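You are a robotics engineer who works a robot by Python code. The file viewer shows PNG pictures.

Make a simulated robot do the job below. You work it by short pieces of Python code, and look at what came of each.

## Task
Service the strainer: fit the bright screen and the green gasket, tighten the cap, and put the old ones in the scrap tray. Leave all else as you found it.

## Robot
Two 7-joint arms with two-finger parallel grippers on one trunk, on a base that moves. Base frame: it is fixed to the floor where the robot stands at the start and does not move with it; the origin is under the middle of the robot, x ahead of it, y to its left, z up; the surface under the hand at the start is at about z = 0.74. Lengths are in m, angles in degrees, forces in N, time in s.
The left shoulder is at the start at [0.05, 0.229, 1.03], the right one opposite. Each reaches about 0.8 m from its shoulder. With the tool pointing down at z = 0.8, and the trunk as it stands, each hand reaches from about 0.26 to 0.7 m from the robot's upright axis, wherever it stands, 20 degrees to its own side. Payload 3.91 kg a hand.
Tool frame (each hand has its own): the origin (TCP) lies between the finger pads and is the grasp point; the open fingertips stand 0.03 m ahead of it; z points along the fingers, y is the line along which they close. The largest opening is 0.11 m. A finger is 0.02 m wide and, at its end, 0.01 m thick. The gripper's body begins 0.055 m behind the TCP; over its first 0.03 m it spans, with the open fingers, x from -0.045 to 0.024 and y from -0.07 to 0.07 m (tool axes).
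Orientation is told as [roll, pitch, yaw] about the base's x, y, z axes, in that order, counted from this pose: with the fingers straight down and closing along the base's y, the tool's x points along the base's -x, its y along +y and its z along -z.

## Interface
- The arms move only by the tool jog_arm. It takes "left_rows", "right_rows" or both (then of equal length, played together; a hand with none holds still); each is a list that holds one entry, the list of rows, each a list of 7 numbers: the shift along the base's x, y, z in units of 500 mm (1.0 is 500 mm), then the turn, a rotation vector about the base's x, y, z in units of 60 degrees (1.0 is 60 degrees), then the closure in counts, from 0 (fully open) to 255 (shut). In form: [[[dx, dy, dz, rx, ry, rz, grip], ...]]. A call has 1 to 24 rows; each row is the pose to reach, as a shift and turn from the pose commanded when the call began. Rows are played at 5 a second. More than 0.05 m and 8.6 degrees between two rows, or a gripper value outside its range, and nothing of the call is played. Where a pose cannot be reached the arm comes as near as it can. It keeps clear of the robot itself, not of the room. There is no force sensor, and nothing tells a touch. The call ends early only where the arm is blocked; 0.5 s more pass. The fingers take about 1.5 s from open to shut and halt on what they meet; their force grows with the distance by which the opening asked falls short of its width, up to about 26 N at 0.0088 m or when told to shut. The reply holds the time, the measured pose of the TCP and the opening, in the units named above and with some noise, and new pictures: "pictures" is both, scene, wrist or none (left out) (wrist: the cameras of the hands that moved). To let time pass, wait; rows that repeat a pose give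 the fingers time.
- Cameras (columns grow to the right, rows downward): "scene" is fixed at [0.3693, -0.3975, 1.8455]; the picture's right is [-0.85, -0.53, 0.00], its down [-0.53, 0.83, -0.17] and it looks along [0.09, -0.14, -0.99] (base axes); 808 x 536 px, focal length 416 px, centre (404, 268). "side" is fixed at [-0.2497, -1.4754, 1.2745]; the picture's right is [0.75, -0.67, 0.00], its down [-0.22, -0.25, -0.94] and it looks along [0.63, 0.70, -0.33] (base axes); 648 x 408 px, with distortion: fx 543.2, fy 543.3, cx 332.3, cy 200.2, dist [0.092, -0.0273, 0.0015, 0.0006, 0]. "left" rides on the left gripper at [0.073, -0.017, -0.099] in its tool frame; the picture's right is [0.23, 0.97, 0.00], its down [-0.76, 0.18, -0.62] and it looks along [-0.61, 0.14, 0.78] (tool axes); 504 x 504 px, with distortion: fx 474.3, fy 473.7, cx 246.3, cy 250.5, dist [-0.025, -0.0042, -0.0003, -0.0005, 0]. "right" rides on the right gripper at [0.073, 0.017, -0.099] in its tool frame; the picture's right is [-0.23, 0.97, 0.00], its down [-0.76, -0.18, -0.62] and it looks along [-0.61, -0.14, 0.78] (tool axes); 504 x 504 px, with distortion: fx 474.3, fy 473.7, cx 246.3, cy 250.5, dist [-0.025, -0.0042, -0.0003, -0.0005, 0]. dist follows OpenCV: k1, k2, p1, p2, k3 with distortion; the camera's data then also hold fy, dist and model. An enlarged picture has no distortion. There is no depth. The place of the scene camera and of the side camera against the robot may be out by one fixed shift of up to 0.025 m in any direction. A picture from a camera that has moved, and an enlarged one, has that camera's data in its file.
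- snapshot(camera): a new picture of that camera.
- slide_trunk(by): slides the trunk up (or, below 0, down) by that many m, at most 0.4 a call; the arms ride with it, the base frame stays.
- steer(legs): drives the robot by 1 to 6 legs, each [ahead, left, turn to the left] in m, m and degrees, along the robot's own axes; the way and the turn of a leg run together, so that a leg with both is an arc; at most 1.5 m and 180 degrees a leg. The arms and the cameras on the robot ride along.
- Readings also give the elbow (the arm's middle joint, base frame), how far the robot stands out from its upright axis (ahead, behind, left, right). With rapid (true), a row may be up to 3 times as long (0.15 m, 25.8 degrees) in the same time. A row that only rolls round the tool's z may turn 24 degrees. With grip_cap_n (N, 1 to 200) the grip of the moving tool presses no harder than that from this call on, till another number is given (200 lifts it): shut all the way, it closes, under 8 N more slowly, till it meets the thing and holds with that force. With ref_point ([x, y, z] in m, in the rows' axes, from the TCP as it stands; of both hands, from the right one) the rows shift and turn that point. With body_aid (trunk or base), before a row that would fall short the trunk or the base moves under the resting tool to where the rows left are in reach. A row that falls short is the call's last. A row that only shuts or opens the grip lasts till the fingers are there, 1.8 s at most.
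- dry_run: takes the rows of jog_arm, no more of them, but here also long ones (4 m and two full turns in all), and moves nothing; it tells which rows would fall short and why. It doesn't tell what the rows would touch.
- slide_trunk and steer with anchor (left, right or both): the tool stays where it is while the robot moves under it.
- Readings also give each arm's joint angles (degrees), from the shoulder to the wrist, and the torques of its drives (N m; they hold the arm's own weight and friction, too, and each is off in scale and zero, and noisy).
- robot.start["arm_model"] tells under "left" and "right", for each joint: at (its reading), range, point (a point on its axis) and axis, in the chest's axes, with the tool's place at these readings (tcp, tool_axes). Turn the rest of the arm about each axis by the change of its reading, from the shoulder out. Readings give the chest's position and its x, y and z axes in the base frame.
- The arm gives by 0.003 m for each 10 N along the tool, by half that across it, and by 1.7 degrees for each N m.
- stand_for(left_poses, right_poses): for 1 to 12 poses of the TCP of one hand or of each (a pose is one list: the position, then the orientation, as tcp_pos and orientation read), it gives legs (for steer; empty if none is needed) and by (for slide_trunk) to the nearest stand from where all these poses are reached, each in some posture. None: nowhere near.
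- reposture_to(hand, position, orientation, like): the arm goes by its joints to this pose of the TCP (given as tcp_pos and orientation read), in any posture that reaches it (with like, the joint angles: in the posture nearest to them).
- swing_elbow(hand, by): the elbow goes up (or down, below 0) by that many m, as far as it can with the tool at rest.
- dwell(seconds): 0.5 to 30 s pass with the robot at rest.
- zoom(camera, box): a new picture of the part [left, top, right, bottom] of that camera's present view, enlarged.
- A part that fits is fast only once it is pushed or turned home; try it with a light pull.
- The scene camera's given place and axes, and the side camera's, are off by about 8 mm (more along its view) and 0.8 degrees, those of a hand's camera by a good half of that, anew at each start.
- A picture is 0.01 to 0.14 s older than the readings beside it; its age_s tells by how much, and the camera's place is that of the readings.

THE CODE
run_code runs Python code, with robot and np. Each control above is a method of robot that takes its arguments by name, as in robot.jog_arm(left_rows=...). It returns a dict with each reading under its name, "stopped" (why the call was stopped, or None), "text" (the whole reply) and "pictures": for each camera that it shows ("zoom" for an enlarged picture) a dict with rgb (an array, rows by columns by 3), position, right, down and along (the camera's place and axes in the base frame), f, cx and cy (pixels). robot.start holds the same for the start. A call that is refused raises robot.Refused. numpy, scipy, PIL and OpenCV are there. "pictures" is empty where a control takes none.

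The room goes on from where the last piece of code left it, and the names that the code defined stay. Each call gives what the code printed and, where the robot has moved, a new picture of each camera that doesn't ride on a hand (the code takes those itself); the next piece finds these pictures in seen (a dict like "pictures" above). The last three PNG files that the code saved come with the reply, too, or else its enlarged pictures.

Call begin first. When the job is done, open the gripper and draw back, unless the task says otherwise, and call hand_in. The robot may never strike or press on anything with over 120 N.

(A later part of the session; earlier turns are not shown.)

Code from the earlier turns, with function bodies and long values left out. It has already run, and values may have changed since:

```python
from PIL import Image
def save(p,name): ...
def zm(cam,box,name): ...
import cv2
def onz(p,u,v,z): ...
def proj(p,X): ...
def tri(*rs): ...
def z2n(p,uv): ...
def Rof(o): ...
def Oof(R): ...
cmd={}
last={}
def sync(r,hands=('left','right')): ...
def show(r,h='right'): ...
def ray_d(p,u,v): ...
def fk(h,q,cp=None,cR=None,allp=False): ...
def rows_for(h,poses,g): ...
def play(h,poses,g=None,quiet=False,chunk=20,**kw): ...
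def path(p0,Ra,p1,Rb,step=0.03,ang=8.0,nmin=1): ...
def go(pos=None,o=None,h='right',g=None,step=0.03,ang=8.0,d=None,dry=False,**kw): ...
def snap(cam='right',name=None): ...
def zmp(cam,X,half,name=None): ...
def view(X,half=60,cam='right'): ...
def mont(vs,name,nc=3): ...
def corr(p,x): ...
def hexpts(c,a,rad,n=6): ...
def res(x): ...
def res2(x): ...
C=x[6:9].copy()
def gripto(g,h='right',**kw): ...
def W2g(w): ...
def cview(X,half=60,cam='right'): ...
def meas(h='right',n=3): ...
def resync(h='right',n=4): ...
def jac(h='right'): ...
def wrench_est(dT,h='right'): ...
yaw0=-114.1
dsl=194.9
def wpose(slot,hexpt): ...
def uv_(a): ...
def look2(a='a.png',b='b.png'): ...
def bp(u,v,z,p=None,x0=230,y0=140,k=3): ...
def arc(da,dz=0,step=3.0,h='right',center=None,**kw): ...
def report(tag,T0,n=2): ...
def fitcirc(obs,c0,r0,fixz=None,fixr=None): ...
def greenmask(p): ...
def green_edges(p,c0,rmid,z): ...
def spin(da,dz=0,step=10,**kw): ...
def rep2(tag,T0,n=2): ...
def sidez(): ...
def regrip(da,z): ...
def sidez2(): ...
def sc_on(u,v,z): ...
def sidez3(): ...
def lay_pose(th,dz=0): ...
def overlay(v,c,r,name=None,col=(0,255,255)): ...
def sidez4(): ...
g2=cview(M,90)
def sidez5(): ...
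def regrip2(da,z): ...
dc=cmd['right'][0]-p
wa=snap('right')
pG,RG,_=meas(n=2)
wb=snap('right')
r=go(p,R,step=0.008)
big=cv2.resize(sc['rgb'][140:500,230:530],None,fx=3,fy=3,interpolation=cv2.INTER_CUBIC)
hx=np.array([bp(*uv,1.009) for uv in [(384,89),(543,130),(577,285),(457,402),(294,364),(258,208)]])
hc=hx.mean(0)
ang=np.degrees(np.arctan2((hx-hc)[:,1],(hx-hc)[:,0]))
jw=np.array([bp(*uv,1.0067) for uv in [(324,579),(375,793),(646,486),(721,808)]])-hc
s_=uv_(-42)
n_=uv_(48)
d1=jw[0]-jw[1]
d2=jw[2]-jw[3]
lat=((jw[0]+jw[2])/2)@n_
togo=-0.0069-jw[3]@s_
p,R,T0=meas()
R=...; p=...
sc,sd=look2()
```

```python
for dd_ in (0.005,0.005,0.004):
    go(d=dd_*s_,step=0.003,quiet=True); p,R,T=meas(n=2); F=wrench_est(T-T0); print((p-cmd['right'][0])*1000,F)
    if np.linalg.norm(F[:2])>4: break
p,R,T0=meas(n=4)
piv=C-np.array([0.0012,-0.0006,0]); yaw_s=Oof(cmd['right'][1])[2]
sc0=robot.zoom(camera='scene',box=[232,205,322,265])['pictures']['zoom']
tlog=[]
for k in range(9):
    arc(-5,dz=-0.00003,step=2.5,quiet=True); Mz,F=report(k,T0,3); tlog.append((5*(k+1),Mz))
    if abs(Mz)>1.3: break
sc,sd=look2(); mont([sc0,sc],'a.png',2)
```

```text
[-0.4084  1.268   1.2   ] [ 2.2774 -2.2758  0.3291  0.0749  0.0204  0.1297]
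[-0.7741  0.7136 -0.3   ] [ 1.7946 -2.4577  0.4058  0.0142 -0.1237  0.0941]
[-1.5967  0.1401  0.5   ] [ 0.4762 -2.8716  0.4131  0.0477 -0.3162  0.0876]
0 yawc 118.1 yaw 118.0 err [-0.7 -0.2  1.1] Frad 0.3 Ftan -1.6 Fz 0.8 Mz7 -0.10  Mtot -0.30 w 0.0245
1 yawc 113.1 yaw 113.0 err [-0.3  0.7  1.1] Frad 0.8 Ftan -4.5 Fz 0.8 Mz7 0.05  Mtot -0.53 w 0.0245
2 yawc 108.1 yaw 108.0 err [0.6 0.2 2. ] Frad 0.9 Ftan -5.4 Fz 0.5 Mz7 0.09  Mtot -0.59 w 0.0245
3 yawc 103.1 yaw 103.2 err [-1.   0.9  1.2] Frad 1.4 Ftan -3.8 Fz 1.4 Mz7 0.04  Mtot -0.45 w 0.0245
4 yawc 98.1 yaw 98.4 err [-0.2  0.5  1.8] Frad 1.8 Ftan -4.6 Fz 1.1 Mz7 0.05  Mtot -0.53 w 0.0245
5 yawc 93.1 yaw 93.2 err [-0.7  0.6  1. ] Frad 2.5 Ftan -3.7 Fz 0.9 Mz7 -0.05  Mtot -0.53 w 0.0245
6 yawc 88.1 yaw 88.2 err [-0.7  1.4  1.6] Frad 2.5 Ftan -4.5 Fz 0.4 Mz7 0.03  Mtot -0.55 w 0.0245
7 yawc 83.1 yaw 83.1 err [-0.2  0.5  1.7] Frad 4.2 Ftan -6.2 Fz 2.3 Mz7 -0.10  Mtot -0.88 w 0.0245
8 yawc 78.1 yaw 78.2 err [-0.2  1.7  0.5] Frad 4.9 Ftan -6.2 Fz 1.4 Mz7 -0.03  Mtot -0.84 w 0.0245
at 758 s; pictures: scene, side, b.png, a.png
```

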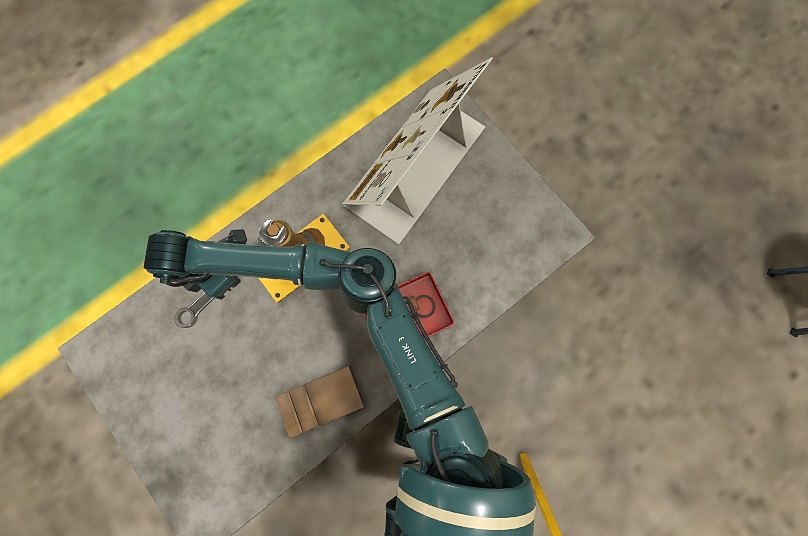

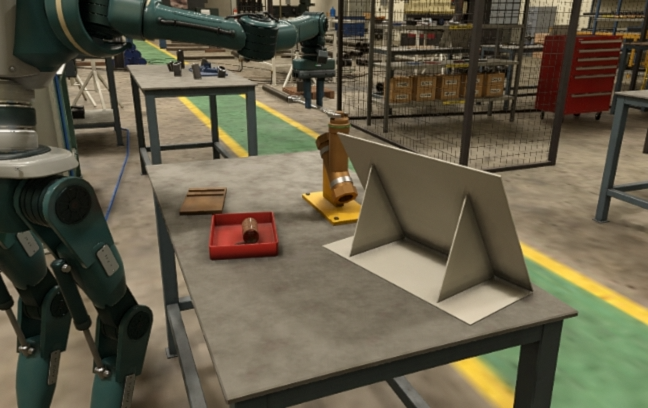

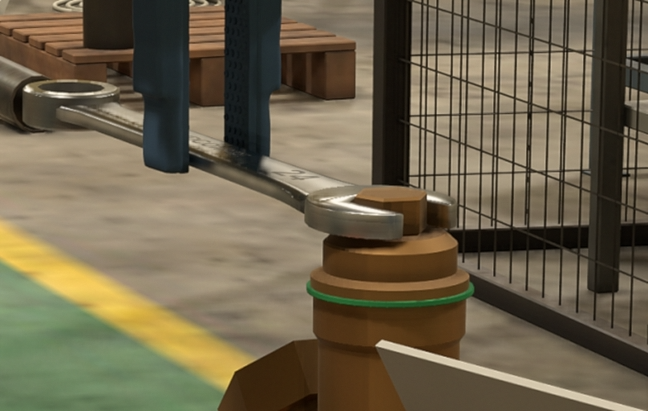

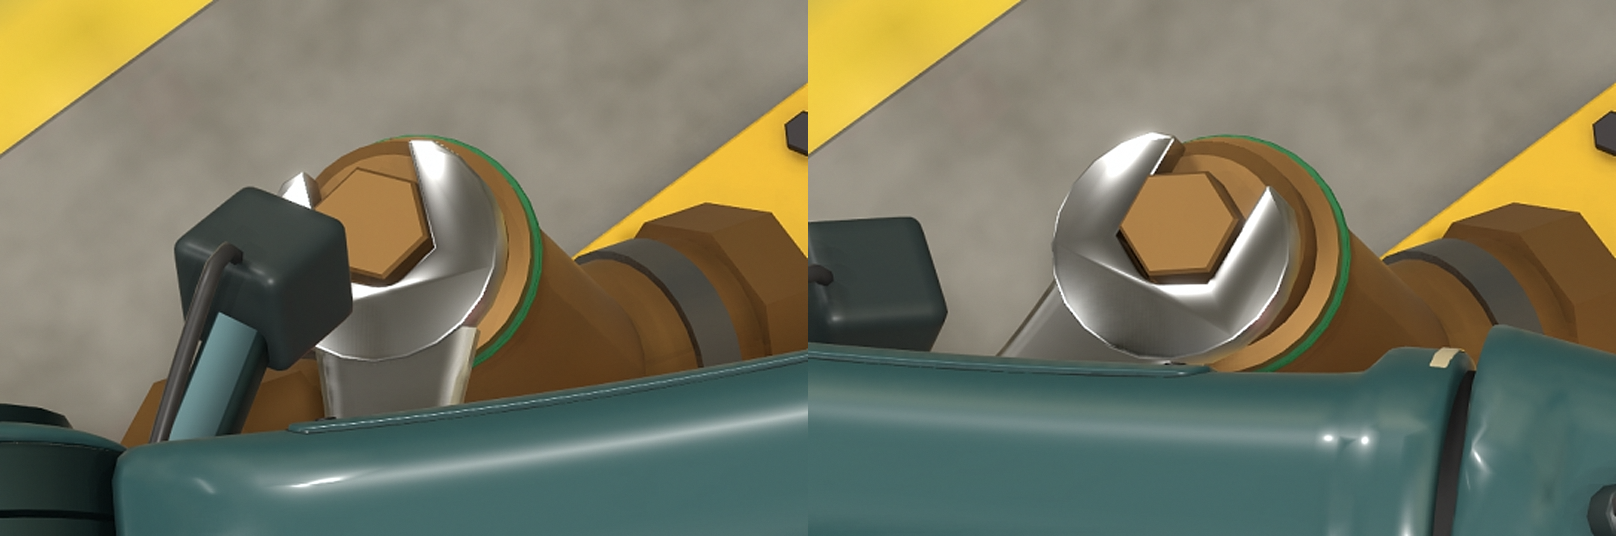

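```python
r=robot.dwell(seconds=0.5); last.update(r); show(r); print(cmd['right'][0],Oof(cmd['right'][1]))
for k in range(9,13):
    r=arc(-4,dz=-0.0001,step=2,quiet=True); Mz,F=report(k,T0,3); print('   q',last['right_joint angles'])
    if abs(Mz)>1.5 or r['stopped'] or 'short' in r['text']: break
sc,sd=look2(); snap('right','c.png');
```

```text
t 758.5 right [0.7477, -0.3303, 1.0311] [0.2, 0.0, 78.2] w 0.0245 q [70.9, 58.7, -62.9, 65.1, -103.1, 95.5, 130.5] tau [15.15, 5.37, 5.47, 0.07, -1.05, -0.32, -0.14] stopped None
[ 0.7477 -0.3315  1.0296] [ 0.   0.  78.1]
9 yawc 74.1 yaw 74.4 err [-1.3  2.5  0.3] Frad 5.1 Ftan -7.4 Fz 1.0 Mz7 -0.08  Mtot -1.04 w 0.0245
   q [71.6, 57.2, -62.9, 61.7, -103.8, 95.5, 132.5]
10 yawc 70.1 yaw 70.5 err [-1.7  2.3  0.6] Frad 3.8 Ftan -2.5 Fz 0.7 Mz7 -0.11  Mtot -0.44 w 0.0245
   q [72.4, 55.7, -62.9, 58.3, -104.7, 95.3, 134.4]
11 yawc 66.1 yaw 66.4 err [-2.   2.5  2. ] Frad 3.8 Ftan -2.7 Fz 0.9 Mz7 -0.15  Mtot -0.50 w 0.0244
   q [73.3, 54.1, -62.8, 54.3, -105.4, 95.2, 136.1]
12 yawc 62.1 yaw 62.4 err [-1.   1.8  0.4] Frad 5.1 Ftan -3.4 Fz 0.8 Mz7 -0.16  Mtot -0.60 w 0.0244
   q [74.2, 52.5, -62.9, 50.4, -106.3, 94.8, 137.8]
at 768 s; pictures: scene, side, a.png, b.png, c.png
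```

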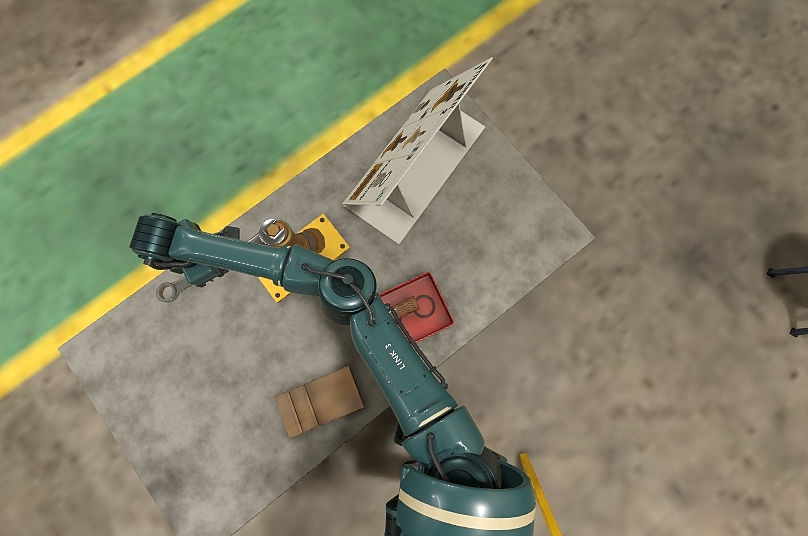

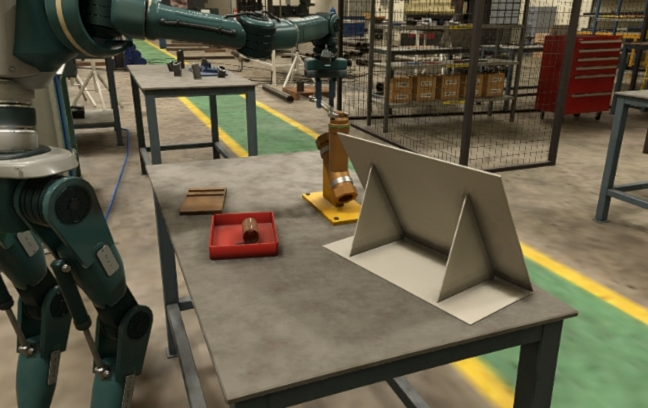

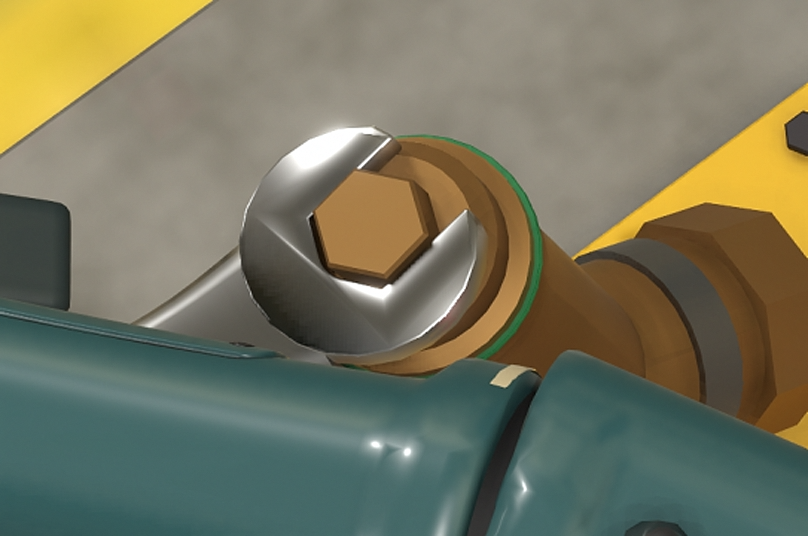

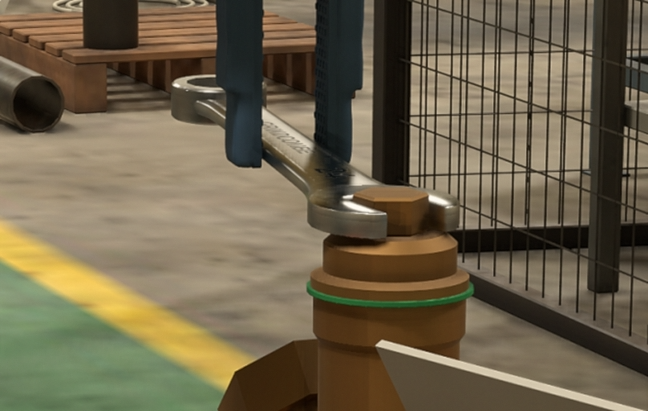

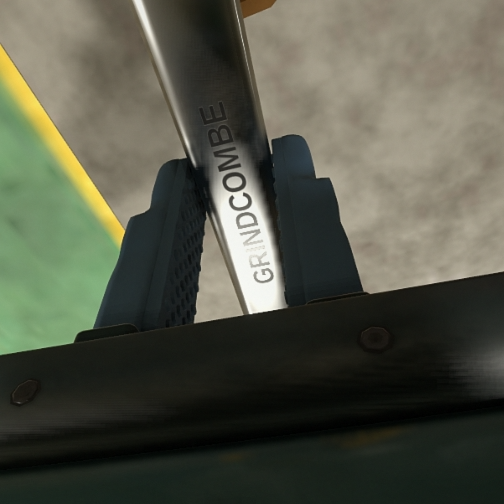

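```python
def mz(T,T0):
    F=wrench_est(T-T0); p=np.array(last['right_tcp_pos']); rel=p-np.r_[C[:2],p[2]]
    return np.cross(rel,F[:3])[2]+F[5],F
def hexangle(ref=None):
    q=robot.zoom(camera='scene',box=[258,217,290,239])['pictures']['zoom']; return q
h0=hexangle()
for k in range(3):
    arc(0.8,quiet=True); p,R,T=meas(n=4); print('back',k,np.round(T,2))
Tb=T.copy(); h1=hexangle()
for k in range(10):
    arc(-0.6,quiet=True); p,R,T=meas(n=4); m,F=mz(T,Tb); print(k,'yawc %.1f yaw %.1f'%(Oof(cmd['right'][1])[2],Oof(R)[2]),'M %.2f'%m,np.round(F,2),np.round((T-Tb)[4:],2))
    if abs(m)>1.8: break
h2=hexangle(); mont([h0,h2],'a.png',2)
```

```text
back 0 [15.87  5.16  4.18  0.87 -0.9  -0.16 -0.11]
back 1 [15.12  5.24  4.11  0.85 -0.66  0.02 -0.2 ]
back 2 [15.27  5.12  4.07  0.83 -0.7   0.01 -0.28]
0 yawc 63.9 yaw 63.8 M 0.06 [-1.83  0.06 -0.06  0.03 -0.18 -0.16] [0.09 0.14 0.16]
1 yawc 63.3 yaw 63.2 M 0.02 [-0.79  0.21  0.48 -0.09 -0.1  -0.09] [-0.03  0.06  0.09]
2 yawc 62.7 yaw 62.9 M -0.21 [-1.   -0.48 -0.2  -0.06 -0.06 -0.31] [-0.12  0.17  0.31]
3 yawc 62.1 yaw 62.4 M -0.79 [ 4.75  0.42  1.04 -0.35  0.53 -0.26] [-0.4  -0.26  0.26]
4 yawc 61.5 yaw 61.9 M -1.16 [ 7.78  0.22  0.41 -0.27  1.13 -0.27] [-0.35 -0.26  0.28]
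5 yawc 60.9 yaw 61.4 M -0.68 [ 3.38 -0.63  0.07 -0.19  0.18 -0.26] [-0.46 -0.34  0.26]
6 yawc 60.3 yaw 60.7 M -1.03 [ 6.34 -0.67  0.5  -0.34  0.75 -0.27] [-0.6  -0.28  0.27]
7 yawc 59.7 yaw 60.1 M -1.13 [ 7.29  0.66 -0.19 -0.17  1.06 -0.34] [-0.14 -0.3   0.35]
8 yawc 59.1 yaw 59.5 M -0.99 [ 6.36 -0.09  0.39 -0.35  0.78 -0.27] [-0.48 -0.3   0.27]
9 yawc 58.5 yaw 58.9 M -1.16 [ 7.33 -0.07  0.45 -0.36  0.8  -0.32] [-0.54 -0.46  0.32]
at 800 s; pictures: scene, side, a.png
```

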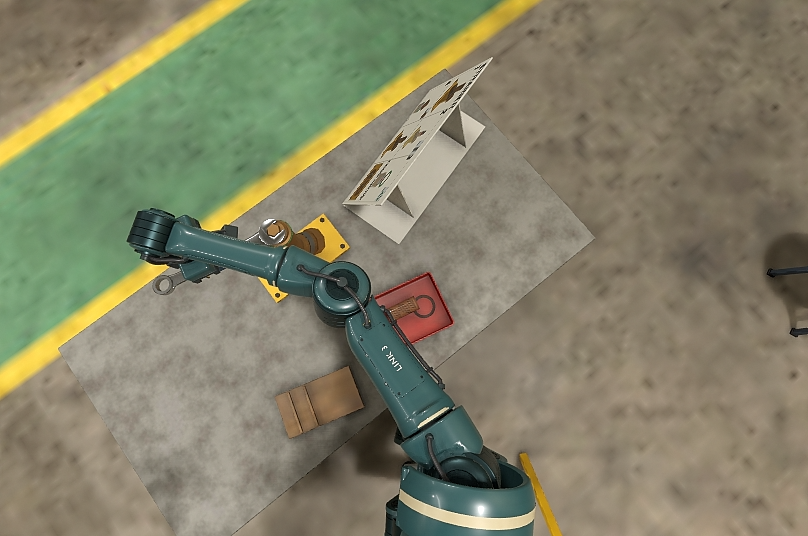

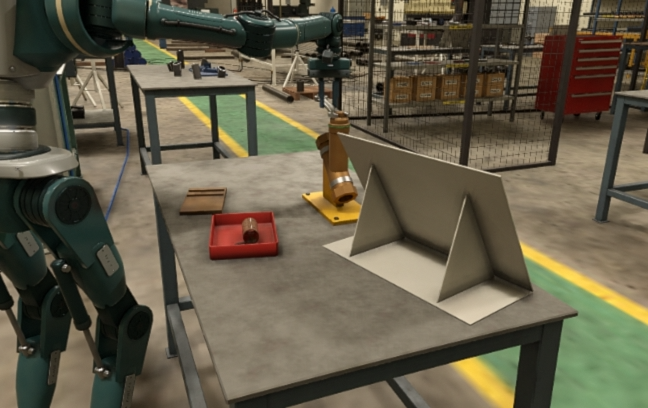

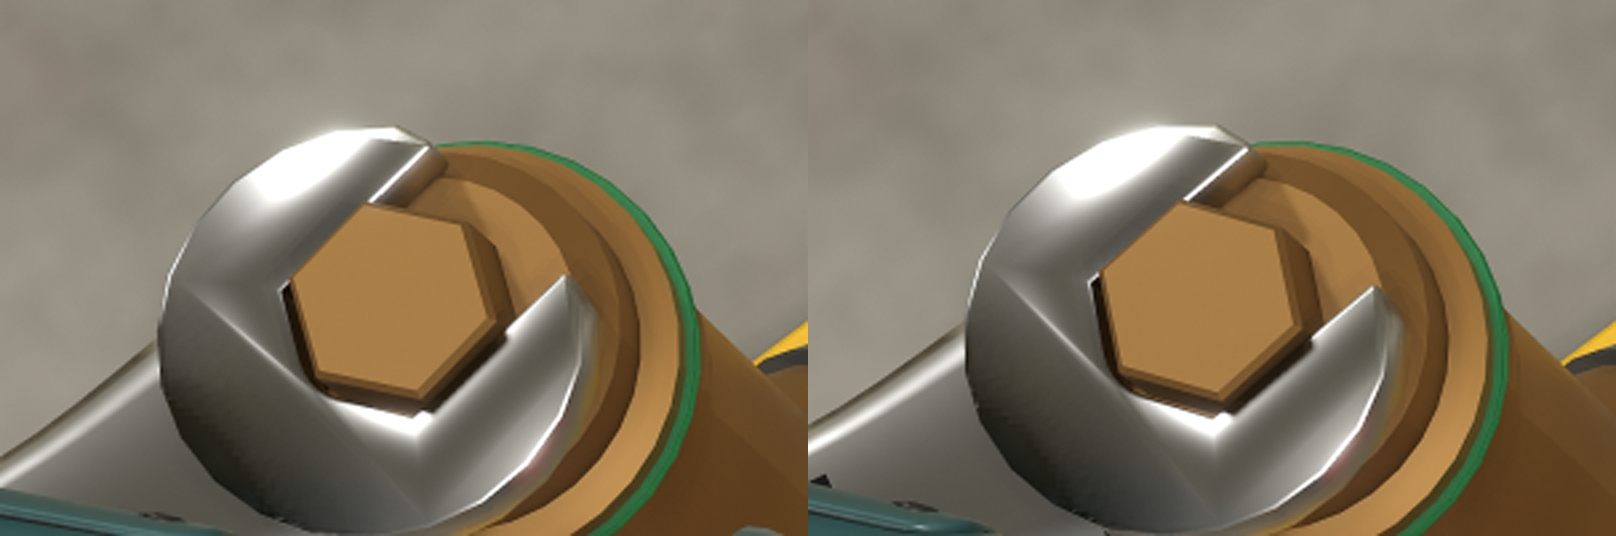

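```python
arc(1.2,quiet=True)
slot=Oof(cmd['right'][1])[2]+dsl; print(slot)
go(d=-0.04*uv_(slot),step=0.005,quiet=True)
arc(60,step=5); slot+=60
print(resync())
sc,sd=look2()
big=cv2.resize(sc['rgb'][140:500,230:530],None,fx=3,fy=3,interpolation=cv2.INTER_CUBIC); Image.fromarray(big).save('a.png')
```

```text
254.60000000000002
t 806.2 right [0.6323, -0.3201, 1.0293] [0.3, -0.1, 119.9] w 0.0245 q [62.1, 76.1, -62.1, 100.7, -96.1, 92.1, 108.3] tau [10.67, 5.12, 6.48, 0.51, 0.03, -0.06, -0.07] stopped None
(array([ 0.6322, -0.3196,  1.029 ]), array([  0.3,  -0.1, 119.8]))
at 808 s; pictures: scene, side, b.png, a.png
```

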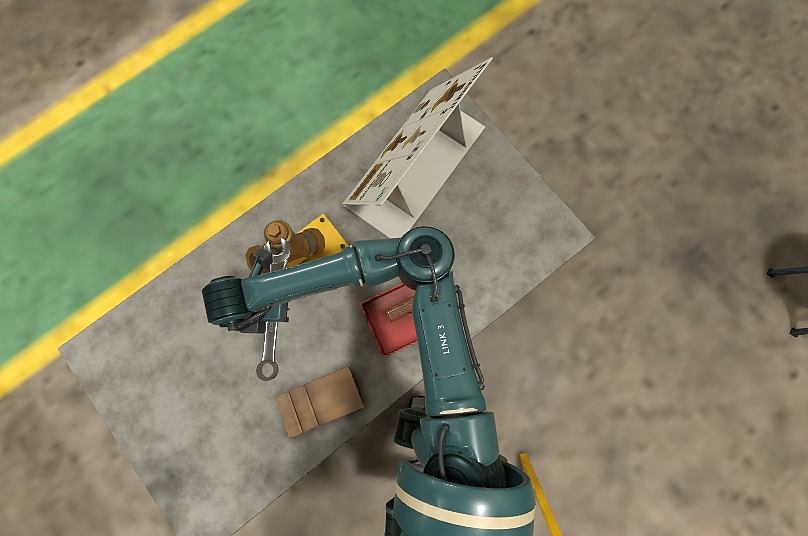

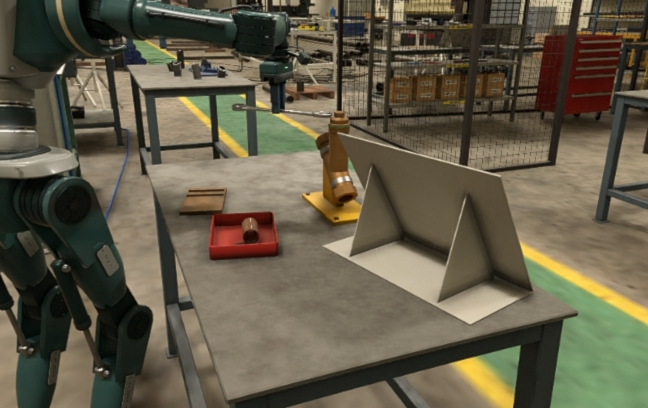

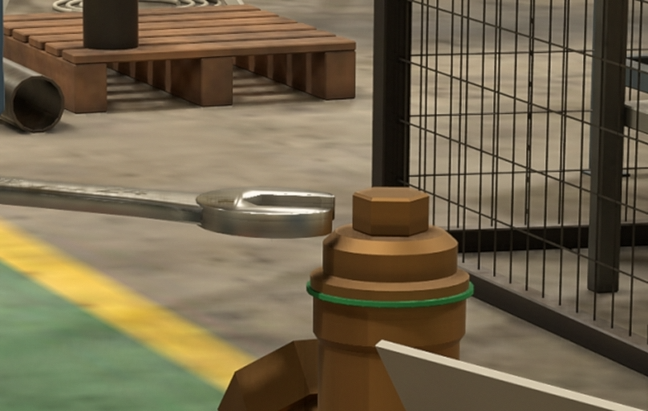

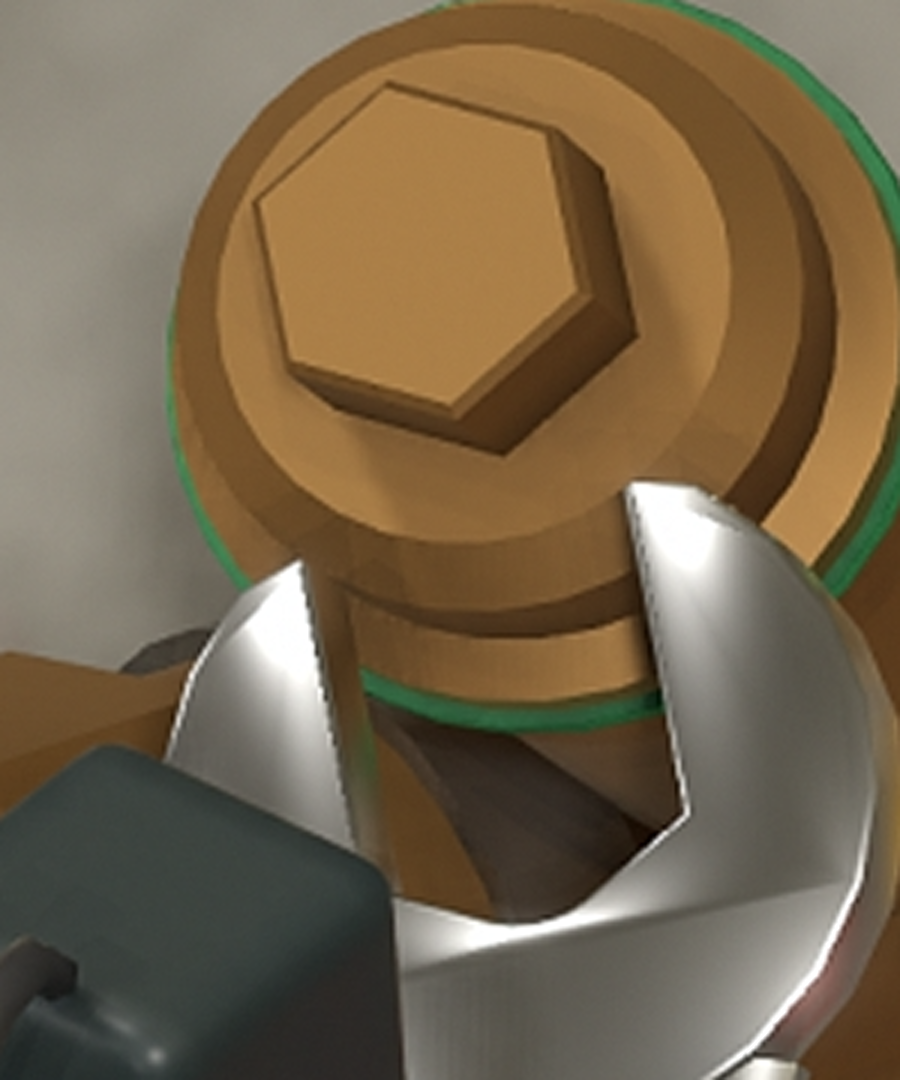

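```python
hx=np.array([bp(*uv,1.009) for uv in [(389,88),(546,132),(575,290),(451,403),(291,360),(260,204)]])
hc=hx.mean(0); ha=(np.degrees(np.arctan2((hx-hc)[:,1],(hx-hc)[:,0]))%60).mean()-60; print(ha)
jw=np.array([bp(*uv,1.0076) for uv in [(302,563),(355,850),(628,487),(687,812)]])-hc
d1=jw[0]-jw[1]; d2=jw[2]-jw[3]; ja=np.mean([np.degrees(np.arctan2(d[1],d[0])) for d in (d1,d2)]); print(ja)
s_=uv_(ja); n_=uv_(ja+90); lat=((jw[0]+jw[2])/2)@n_; togo=-0.0069-jw[3]@s_; print(lat,togo)
go(d=-lat*n_,quiet=True)
piv=C.copy(); arc(ha-ja,quiet=True); s_=uv_(ha)
go(d=0.006*s_,quiet=True); p,R,T0=meas(); done=0.006
while done<togo-0.0025:
    st=min(0.005,togo-0.002-done); go(d=st*s_,step=0.003,quiet=True); done+=st
    p,R,T=meas(n=2); F=wrench_est(T-T0); print(round(done,4),np.round((p-cmd['right'][0])*1000,1),np.round(F,2))
    if np.linalg.norm(F[:2])>6: break
sc,sd=look2()
```

```text
-43.6060189666473
-44.724232325977795
0.0007110972184304297 0.04135986726977332
0.011 [-0.4 -0.9  2.1] [-0.9  -1.23 -0.24  0.2  -0.21  0.  ]
0.016 [-1.   0.6  0.7] [-1.08 -1.09  0.    0.19 -0.26  0.03]
0.021 [-1.7 -1.8  1. ] [ 0.68 -0.53 -0.08  0.19  0.08  0.06]
0.026 [-1.2  0.3  1.2] [-0.41  0.12  0.48  0.09 -0.18  0.08]
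0.031 [-0.2 -0.1  0.4] [-1.31 -1.22 -0.26  0.29 -0.36  0.09]
0.036 [-0.7  0.6  0.7] [-0.48 -0.33  0.03  0.14 -0.14  0.06]
0.0394 [-1.1  0.8 -0.2] [ 0.04 -1.27 -0.09  0.18 -0.1   0.06]
at 823 s; pictures: scene, side, a.png, b.png
```

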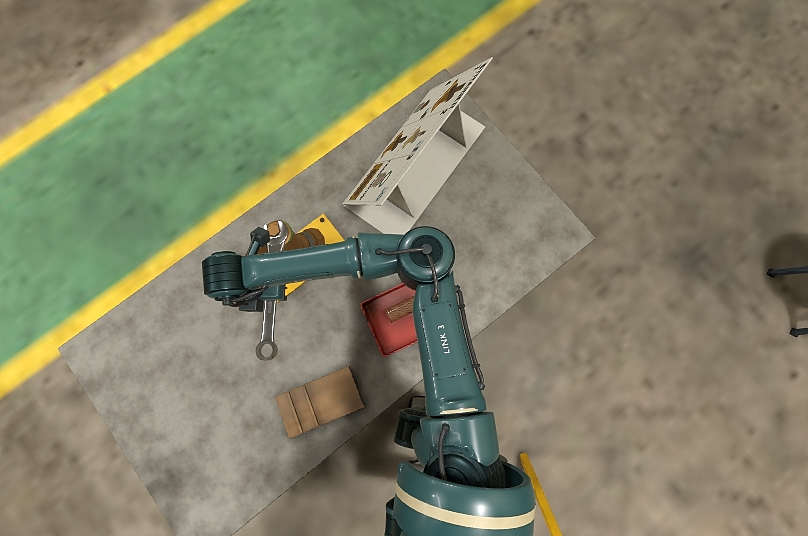

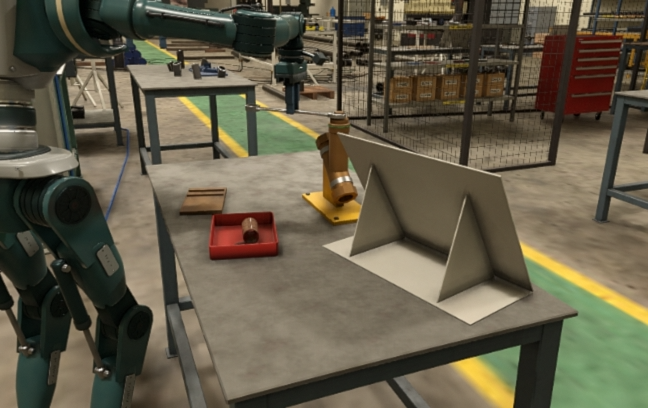

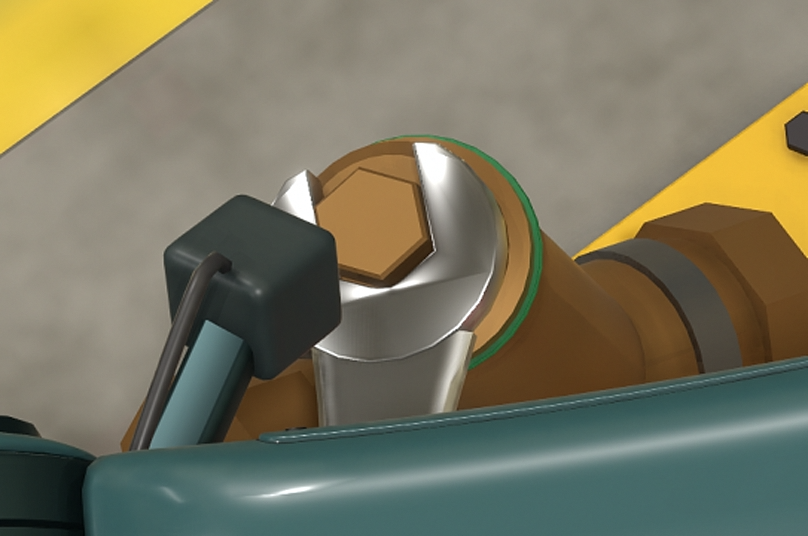

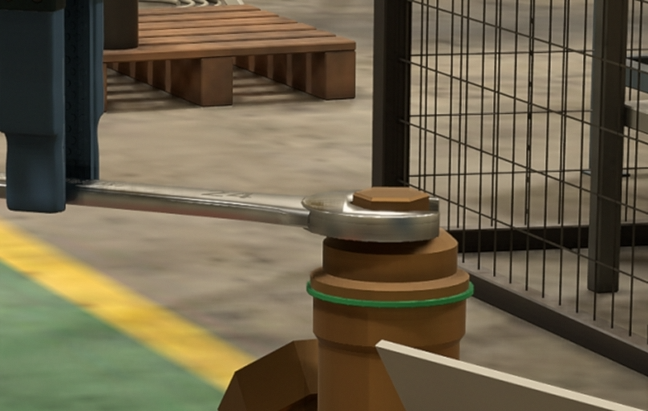

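```python
p,R,T0=meas(n=5); piv=C+np.array([0.0008,-0.0003,0]); hs=hexangle()
for k in range(14):
    arc(-1.5,quiet=True); Mz,F=report(k,T0,3)
    if abs(Mz)>1.5 or last['right_width']>0.0255: break
he=hexangle(); mont([hs,he],'a.png',2); save(sidez5(),'b.png')
```

```text
0 yawc 119.4 yaw 119.1 err [-0.7  0.2  1.5] Frad 0.3 Ftan -1.7 Fz 0.0 Mz7 0.10  Mtot -0.12 w 0.0245
1 yawc 117.9 yaw 118.2 err [-1.6 -0.3  1.3] Frad 0.0 Ftan -7.4 Fz 1.2 Mz7 -0.21  Mtot -1.16 w 0.0245
2 yawc 116.4 yaw 116.7 err [-3.7 -0.7  0.8] Frad -0.1 Ftan -12.6 Fz 0.1 Mz7 -0.14  Mtot -1.78 w 0.0246
at 832 s; pictures: scene, side, a.png, b.png
```

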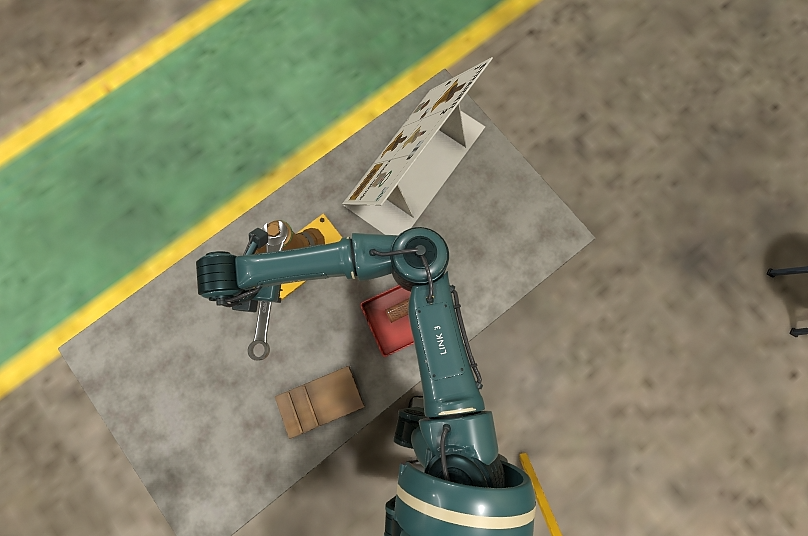

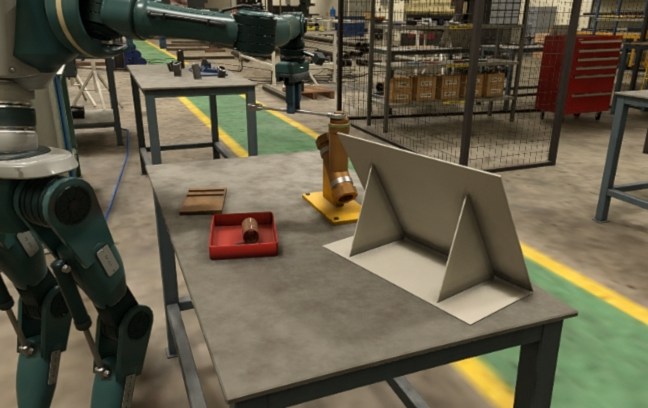

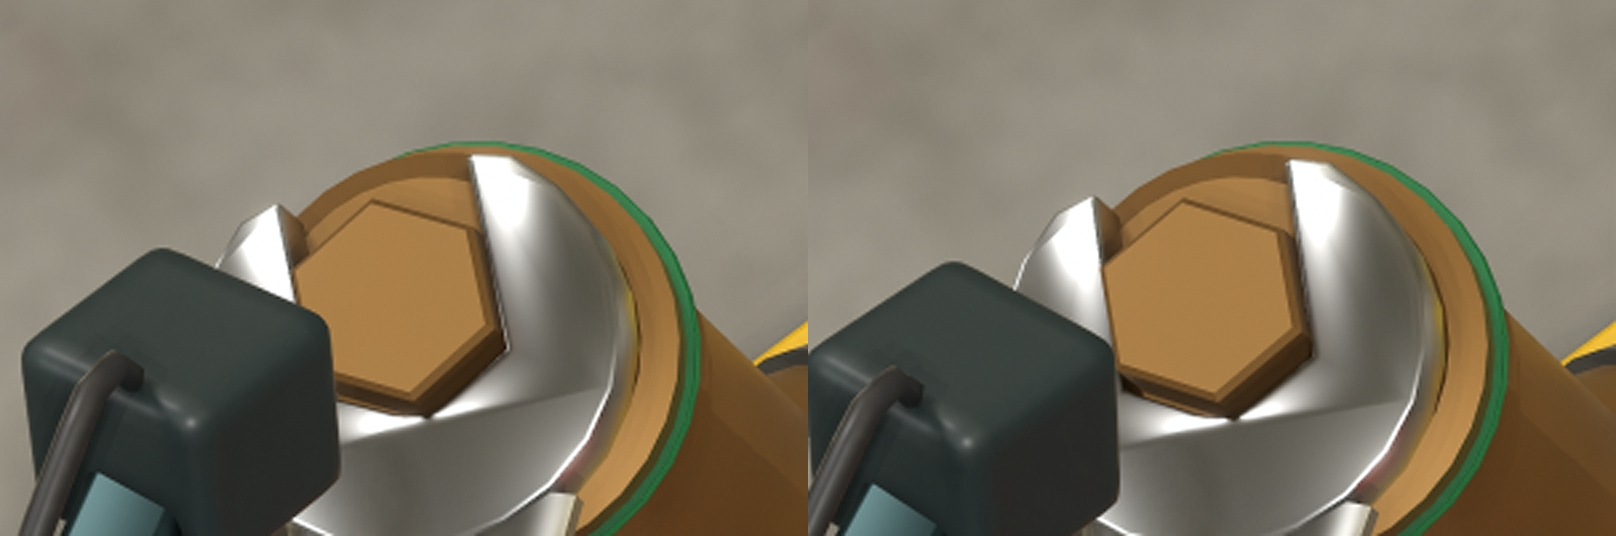

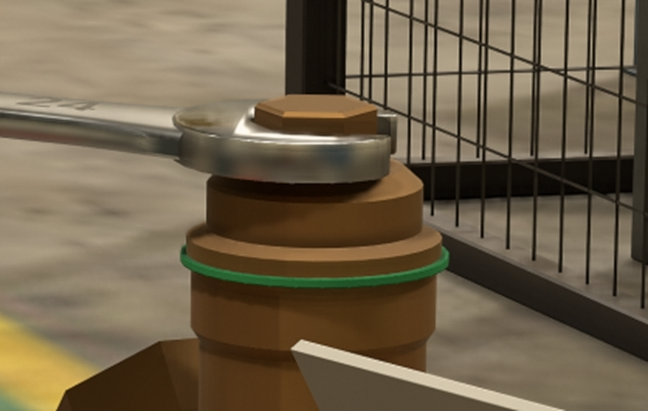

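```python
arc(2.6,step=1.5,quiet=True); report('unload',T0,2)
slot=Oof(cmd['right'][1])[2]+dsl; print(slot)
go(d=-0.042*uv_(slot),step=0.005,quiet=True); report('out',T0,1)
go(d=[0,0,0.09],step=0.02,quiet=True)
hf=hexangle(); mont([he,hf],'a.png',2)
go([0.48,-0.42,1.12],-180,step=0.025,ang=6,quiet=True)
go([0.38,-0.58,1.10],yaw0,step=0.025,ang=6,quiet=True)
go([0.355,-0.70,0.98],step=0.025,quiet=True)
r=robot.slide_trunk(by=1.22-last['chest position'][2]); last.update(r); print(r['chest position'],resync())
go([0.3535,-0.767,0.80],yaw0,step=0.025)
snap('right','b.png');
```

```text
unload yawc 119.0 yaw 118.7 err [-0.9 -0.7  1. ] Frad -1.4 Ftan -5.7 Fz -0.0 Mz7 0.22  Mtot -0.52 w 0.0245
313.9182133593305
out yawc 119.0 yaw 119.0 err [-0.3 -0.8  1.6] Frad 1.2 Ftan -3.0 Fz -0.5 Mz7 -0.02  Mtot -0.53 w 0.0245
[0.0719, -0.1118, 1.2235] (array([ 0.3539, -0.6988,  0.9488]), array([  -0.3,    0. , -114.4]))
t 850.8 right [0.3545, -0.7672, 0.7997] [-0.2, -0.3, -114.0] w 0.0245 q [113.8, 132.4, -131.0, 62.8, -94.9, 62.7, -103.6] tau [-5.73, -5.45, 4.88, 0.15, -0.06, -0.21, 0.07] stopped None
at 851 s; pictures: scene, side, a.png, b.png
```

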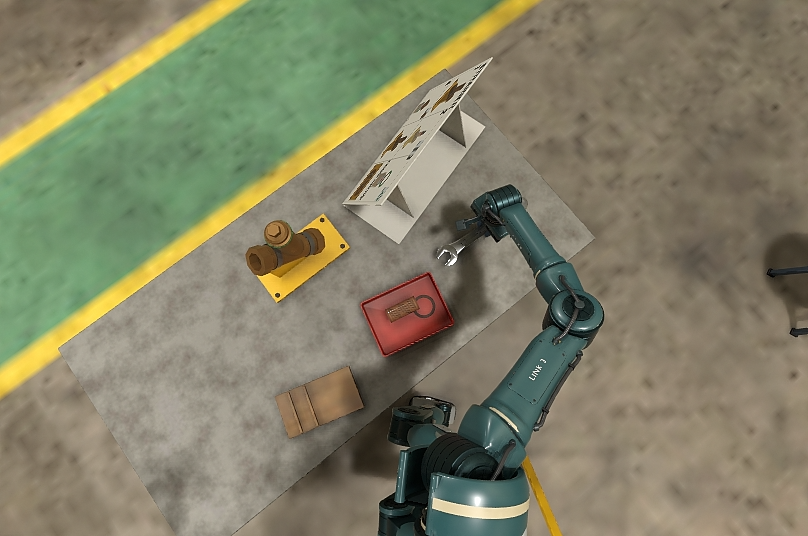

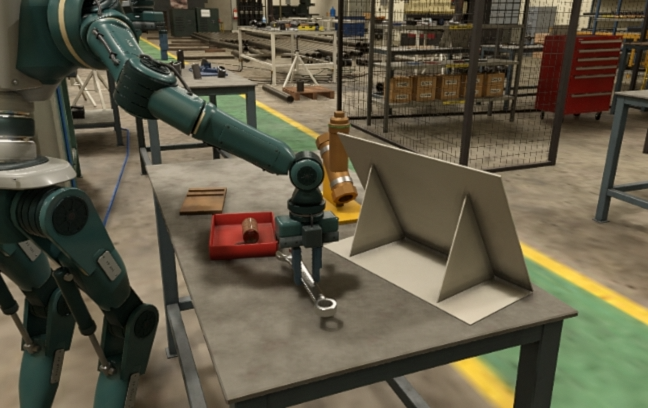

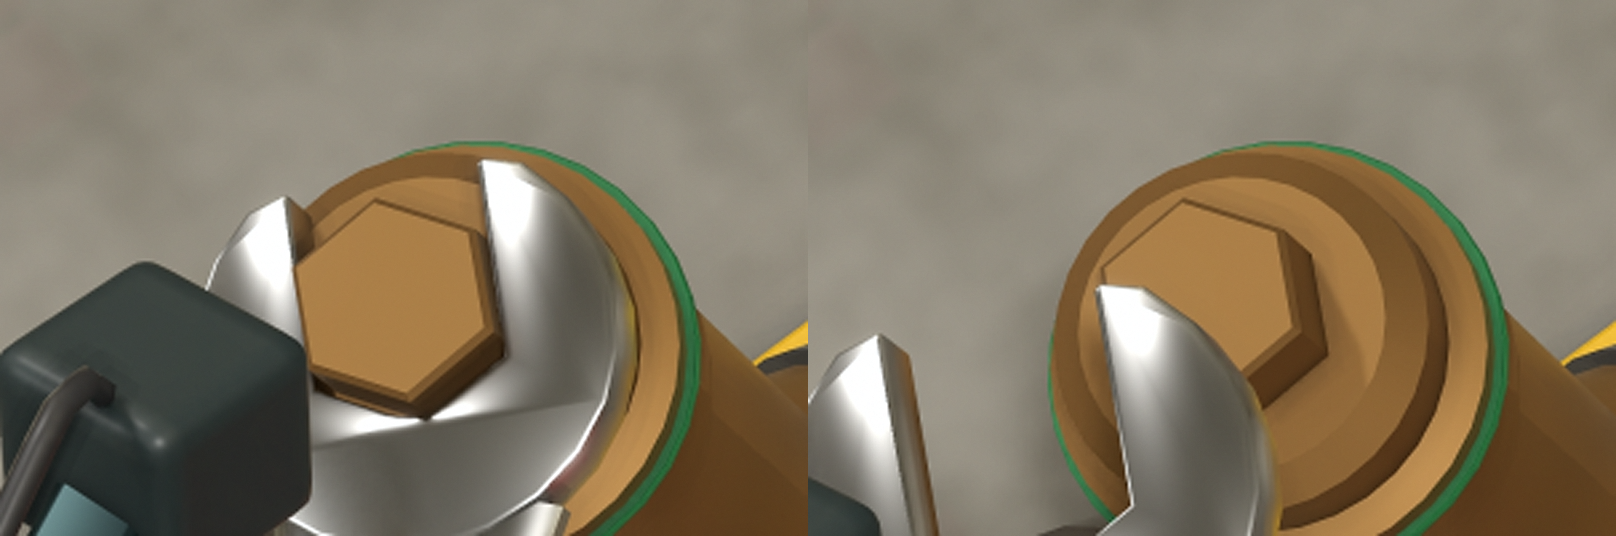

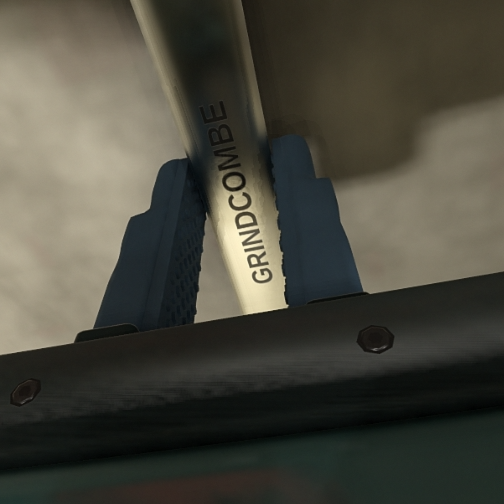

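```python
p,R,T0=meas(n=2)
go([0.3528,-0.767,0.778],step=0.008,quiet=True)
for z in (0.774,0.772,0.7708):
    go([0.3528,-0.767,z],quiet=True); p,F,T=rep2(z,T0)
    if F[2]<-2.5: break
gripto(W2g(0.05),quiet=True)
go(d=[0,0,0.06],step=0.015,quiet=True)
gripto(0,quiet=True)
go([0.36,-0.68,1.0],quiet=True)
r=robot.slide_trunk(by=0.04); last.update(r); resync(n=2)
go([0.55,-0.47,1.12],-110,quiet=True)
go([C[0]-0.01,C[1]-0.01,1.10],-110,quiet=True); meas(n=1); e1=cview(C-[0,0,0.02],95)
go(None,-200,ang=12,quiet=True); meas(n=1); e2=cview(C-[0,0,0.02],95)
go([0.55,-0.42,1.14],-130,quiet=True)
r=go([0.42,-0.25,1.16],-60); meas(n=4); print(r['right_elbow'])
mont([e1,e2],'a.png',2); save(sidez5(),'b.png')
zf2=zm('scene',[230,180,545,445],'c.png')
```

```text
0.774 yawc -114.1 yaw -113.8 p [ 0.3523 -0.7657  0.774 ] err [-0.5  1.3  0. ] F [ 5.3 -5.7 -5.9] t7 -0.03 w 0.0245 q7 -105.9
t 874.1 right [0.4201, -0.2515, 1.1618] [-0.3, -0.1, -60.0] w 0.11 q [77.0, 79.3, -53.9, 144.0, -71.9, 105.6, -28.4] tau [5.59, 2.61, 3.03, -2.2, -0.03, -0.24, -0.04] stopped None
[0.4129, -0.5368, 1.2694]
at 876 s; pictures: scene, side, a.png, b.png, c.png
```

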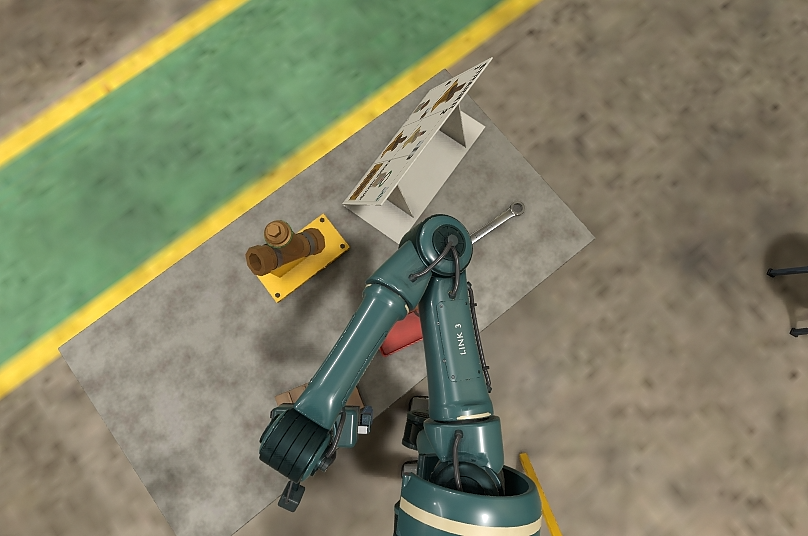

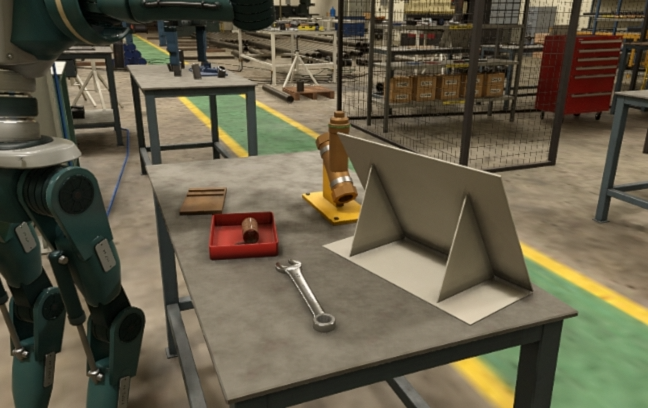

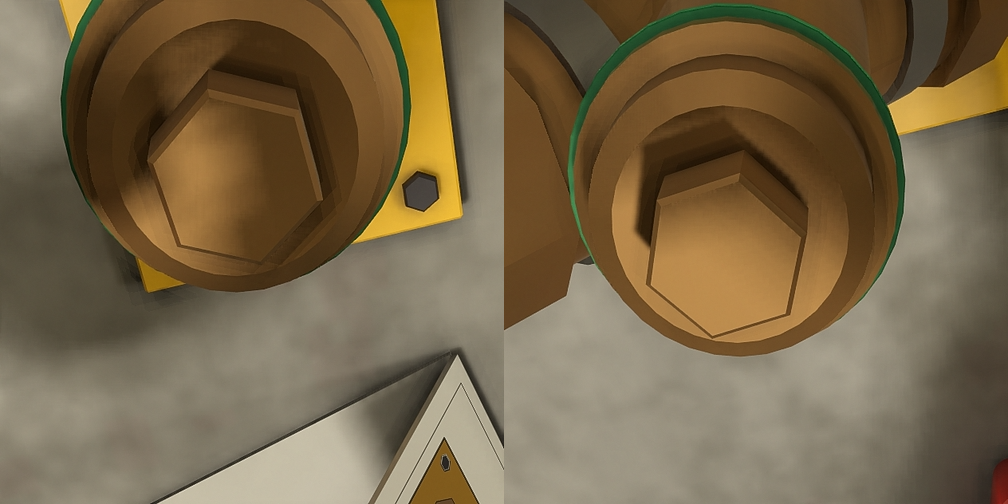

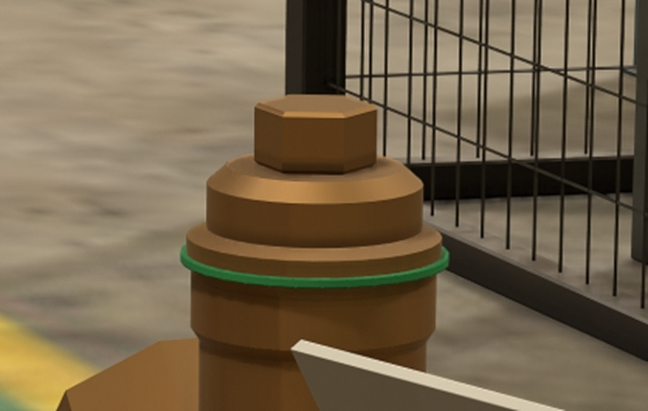

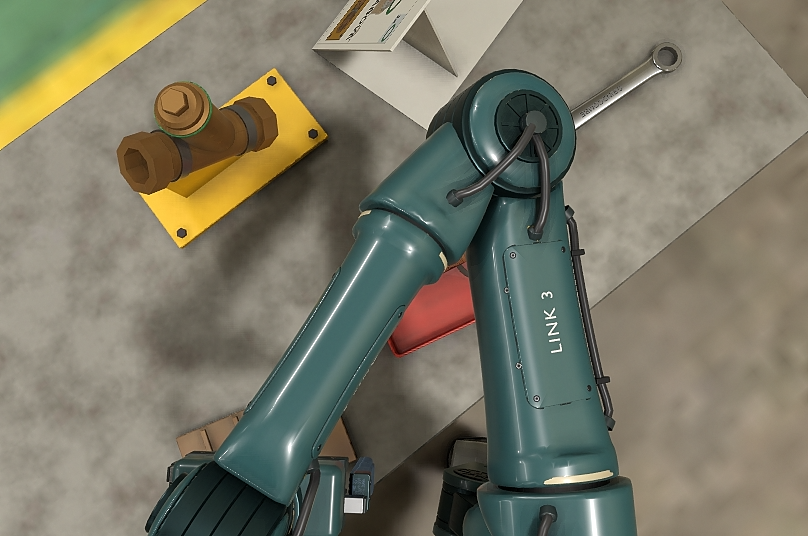

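```python
go([0.42,-0.44,1.14],-110,quiet=True); meas(n=1); tv=snap('right')
r=go([0.33,-0.66,1.15],-110); meas(n=4)
now=snap('scene')
a=robot.start['pictures']['scene']['rgb'][40:460,200:620]; b=now['rgb'][40:460,200:620]
Image.fromarray(cv2.resize(np.hstack([a,b]),None,fx=2,fy=2,interpolation=cv2.INTER_CUBIC)).save('a.png')
save(tv,'b.png'); zm('side',[160,100,400,345],'c.png');
```

```text
!! time: 876.8
left_tcp_pos: [0.4962, 0.136, 1.1791]
left_orientation: [-0.1, 0.0, 25.1]
left_width: 0.1098
left_joint angles: [98.8, 17.8, -84.4, 82.3, -82.7, 99.3, -114.4]
left_joint torques: [12.41, 0.71, 4.52, -0.76, 0.12, -0.1, -0.06]
left_elbow: [0.2561, 0.3126, 1.3226]
right_tcp_pos: [0.4224, -0.2589, 1.162]
right_orientation: [-0.3, 0.0, -62.6]
right_width: 0.11
right_joint angles: [76.5, 82.0, -53.6, 143.9, -71.7, 105.0, -28.4]
right_joint torques: [5.8, 2.12, 3.28, -1.89, -0.05, -0.1, 0.03]
right_elbow: [0.4019, -0.5498, 1.2689]
right hand out of reach, approached as far as the arm can: row 1 (row 1: joint 4 at its end (1 is at the shoulder); short by 0.019 m and 5.0 degrees)
right joints allow a turn about the tool's z of: [200.0, -140.0]
trunk travel left (down, up): [-0.487, 0.016]
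robot x, y, heading: [0.0698, -0.111, 24.8]
stands out: [0.533, 0.295, 0.367, 0.597]
chest position: [0.0727, -0.1108, 1.2709]
chest axes: [[0.9054, 0.4245, -0.0002], [-0.4245, 0.9054, -0.0001], [0.0002, 0.0002, 1.0]]
!! time: 877.7
left_tcp_pos: [0.4958, 0.1355, 1.1795]
left_orientation: [-0.1, 0.0, 25.1]
left_width: 0.1098
left_joint angles: [98.8, 17.8, -84.4, 82.3, -82.7, 99.3, -114.5]
left_joint torques: [12.58, 0.69, 4.58, -0.46, 0.11, -0.15, -0.09]
left_elbow: [0.2561, 0.3126, 1.3226]
right_tcp_pos: [0.4215, -0.2662, 1.161]
right_orientation: [-0.3, 0.0, -63.0]
right_width: 0.11
right_joint angles: [76.4, 83.5, -53.4, 144.1, -71.5, 104.6, -29.3]
right_joint torques: [5.24, 1.49, 3.21, -1.77, -0.03, -0.14, 0.05]
right_elbow: [0.3908, -0.5521, 1.2704]
right hand out of reach, approached as far as the arm can: row 1 (row 1: joint 4 at its end (1 is at the shoulder); short by 0.025 m and 3.0 degrees)
right joints allow a turn about the tool's z of: [200.0, -140.0]
trunk travel left (down, up): [-0.487, 0.016]
robot x, y, heading: [0.0698, -0.111, 24.8]
stands out: [0.533, 0.295, 0.367, 0.599]
chest position: [0.0723, -0.1113, 1.2709]
chest axes: [[0.9054, 0.4245, 0.0004], [-0.4245, 0.9054, 0.0002], [-0.0003, -0.0003, 1.0]]
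at 880 s; pictures: scene, side, a.png, b.png, c.png
```

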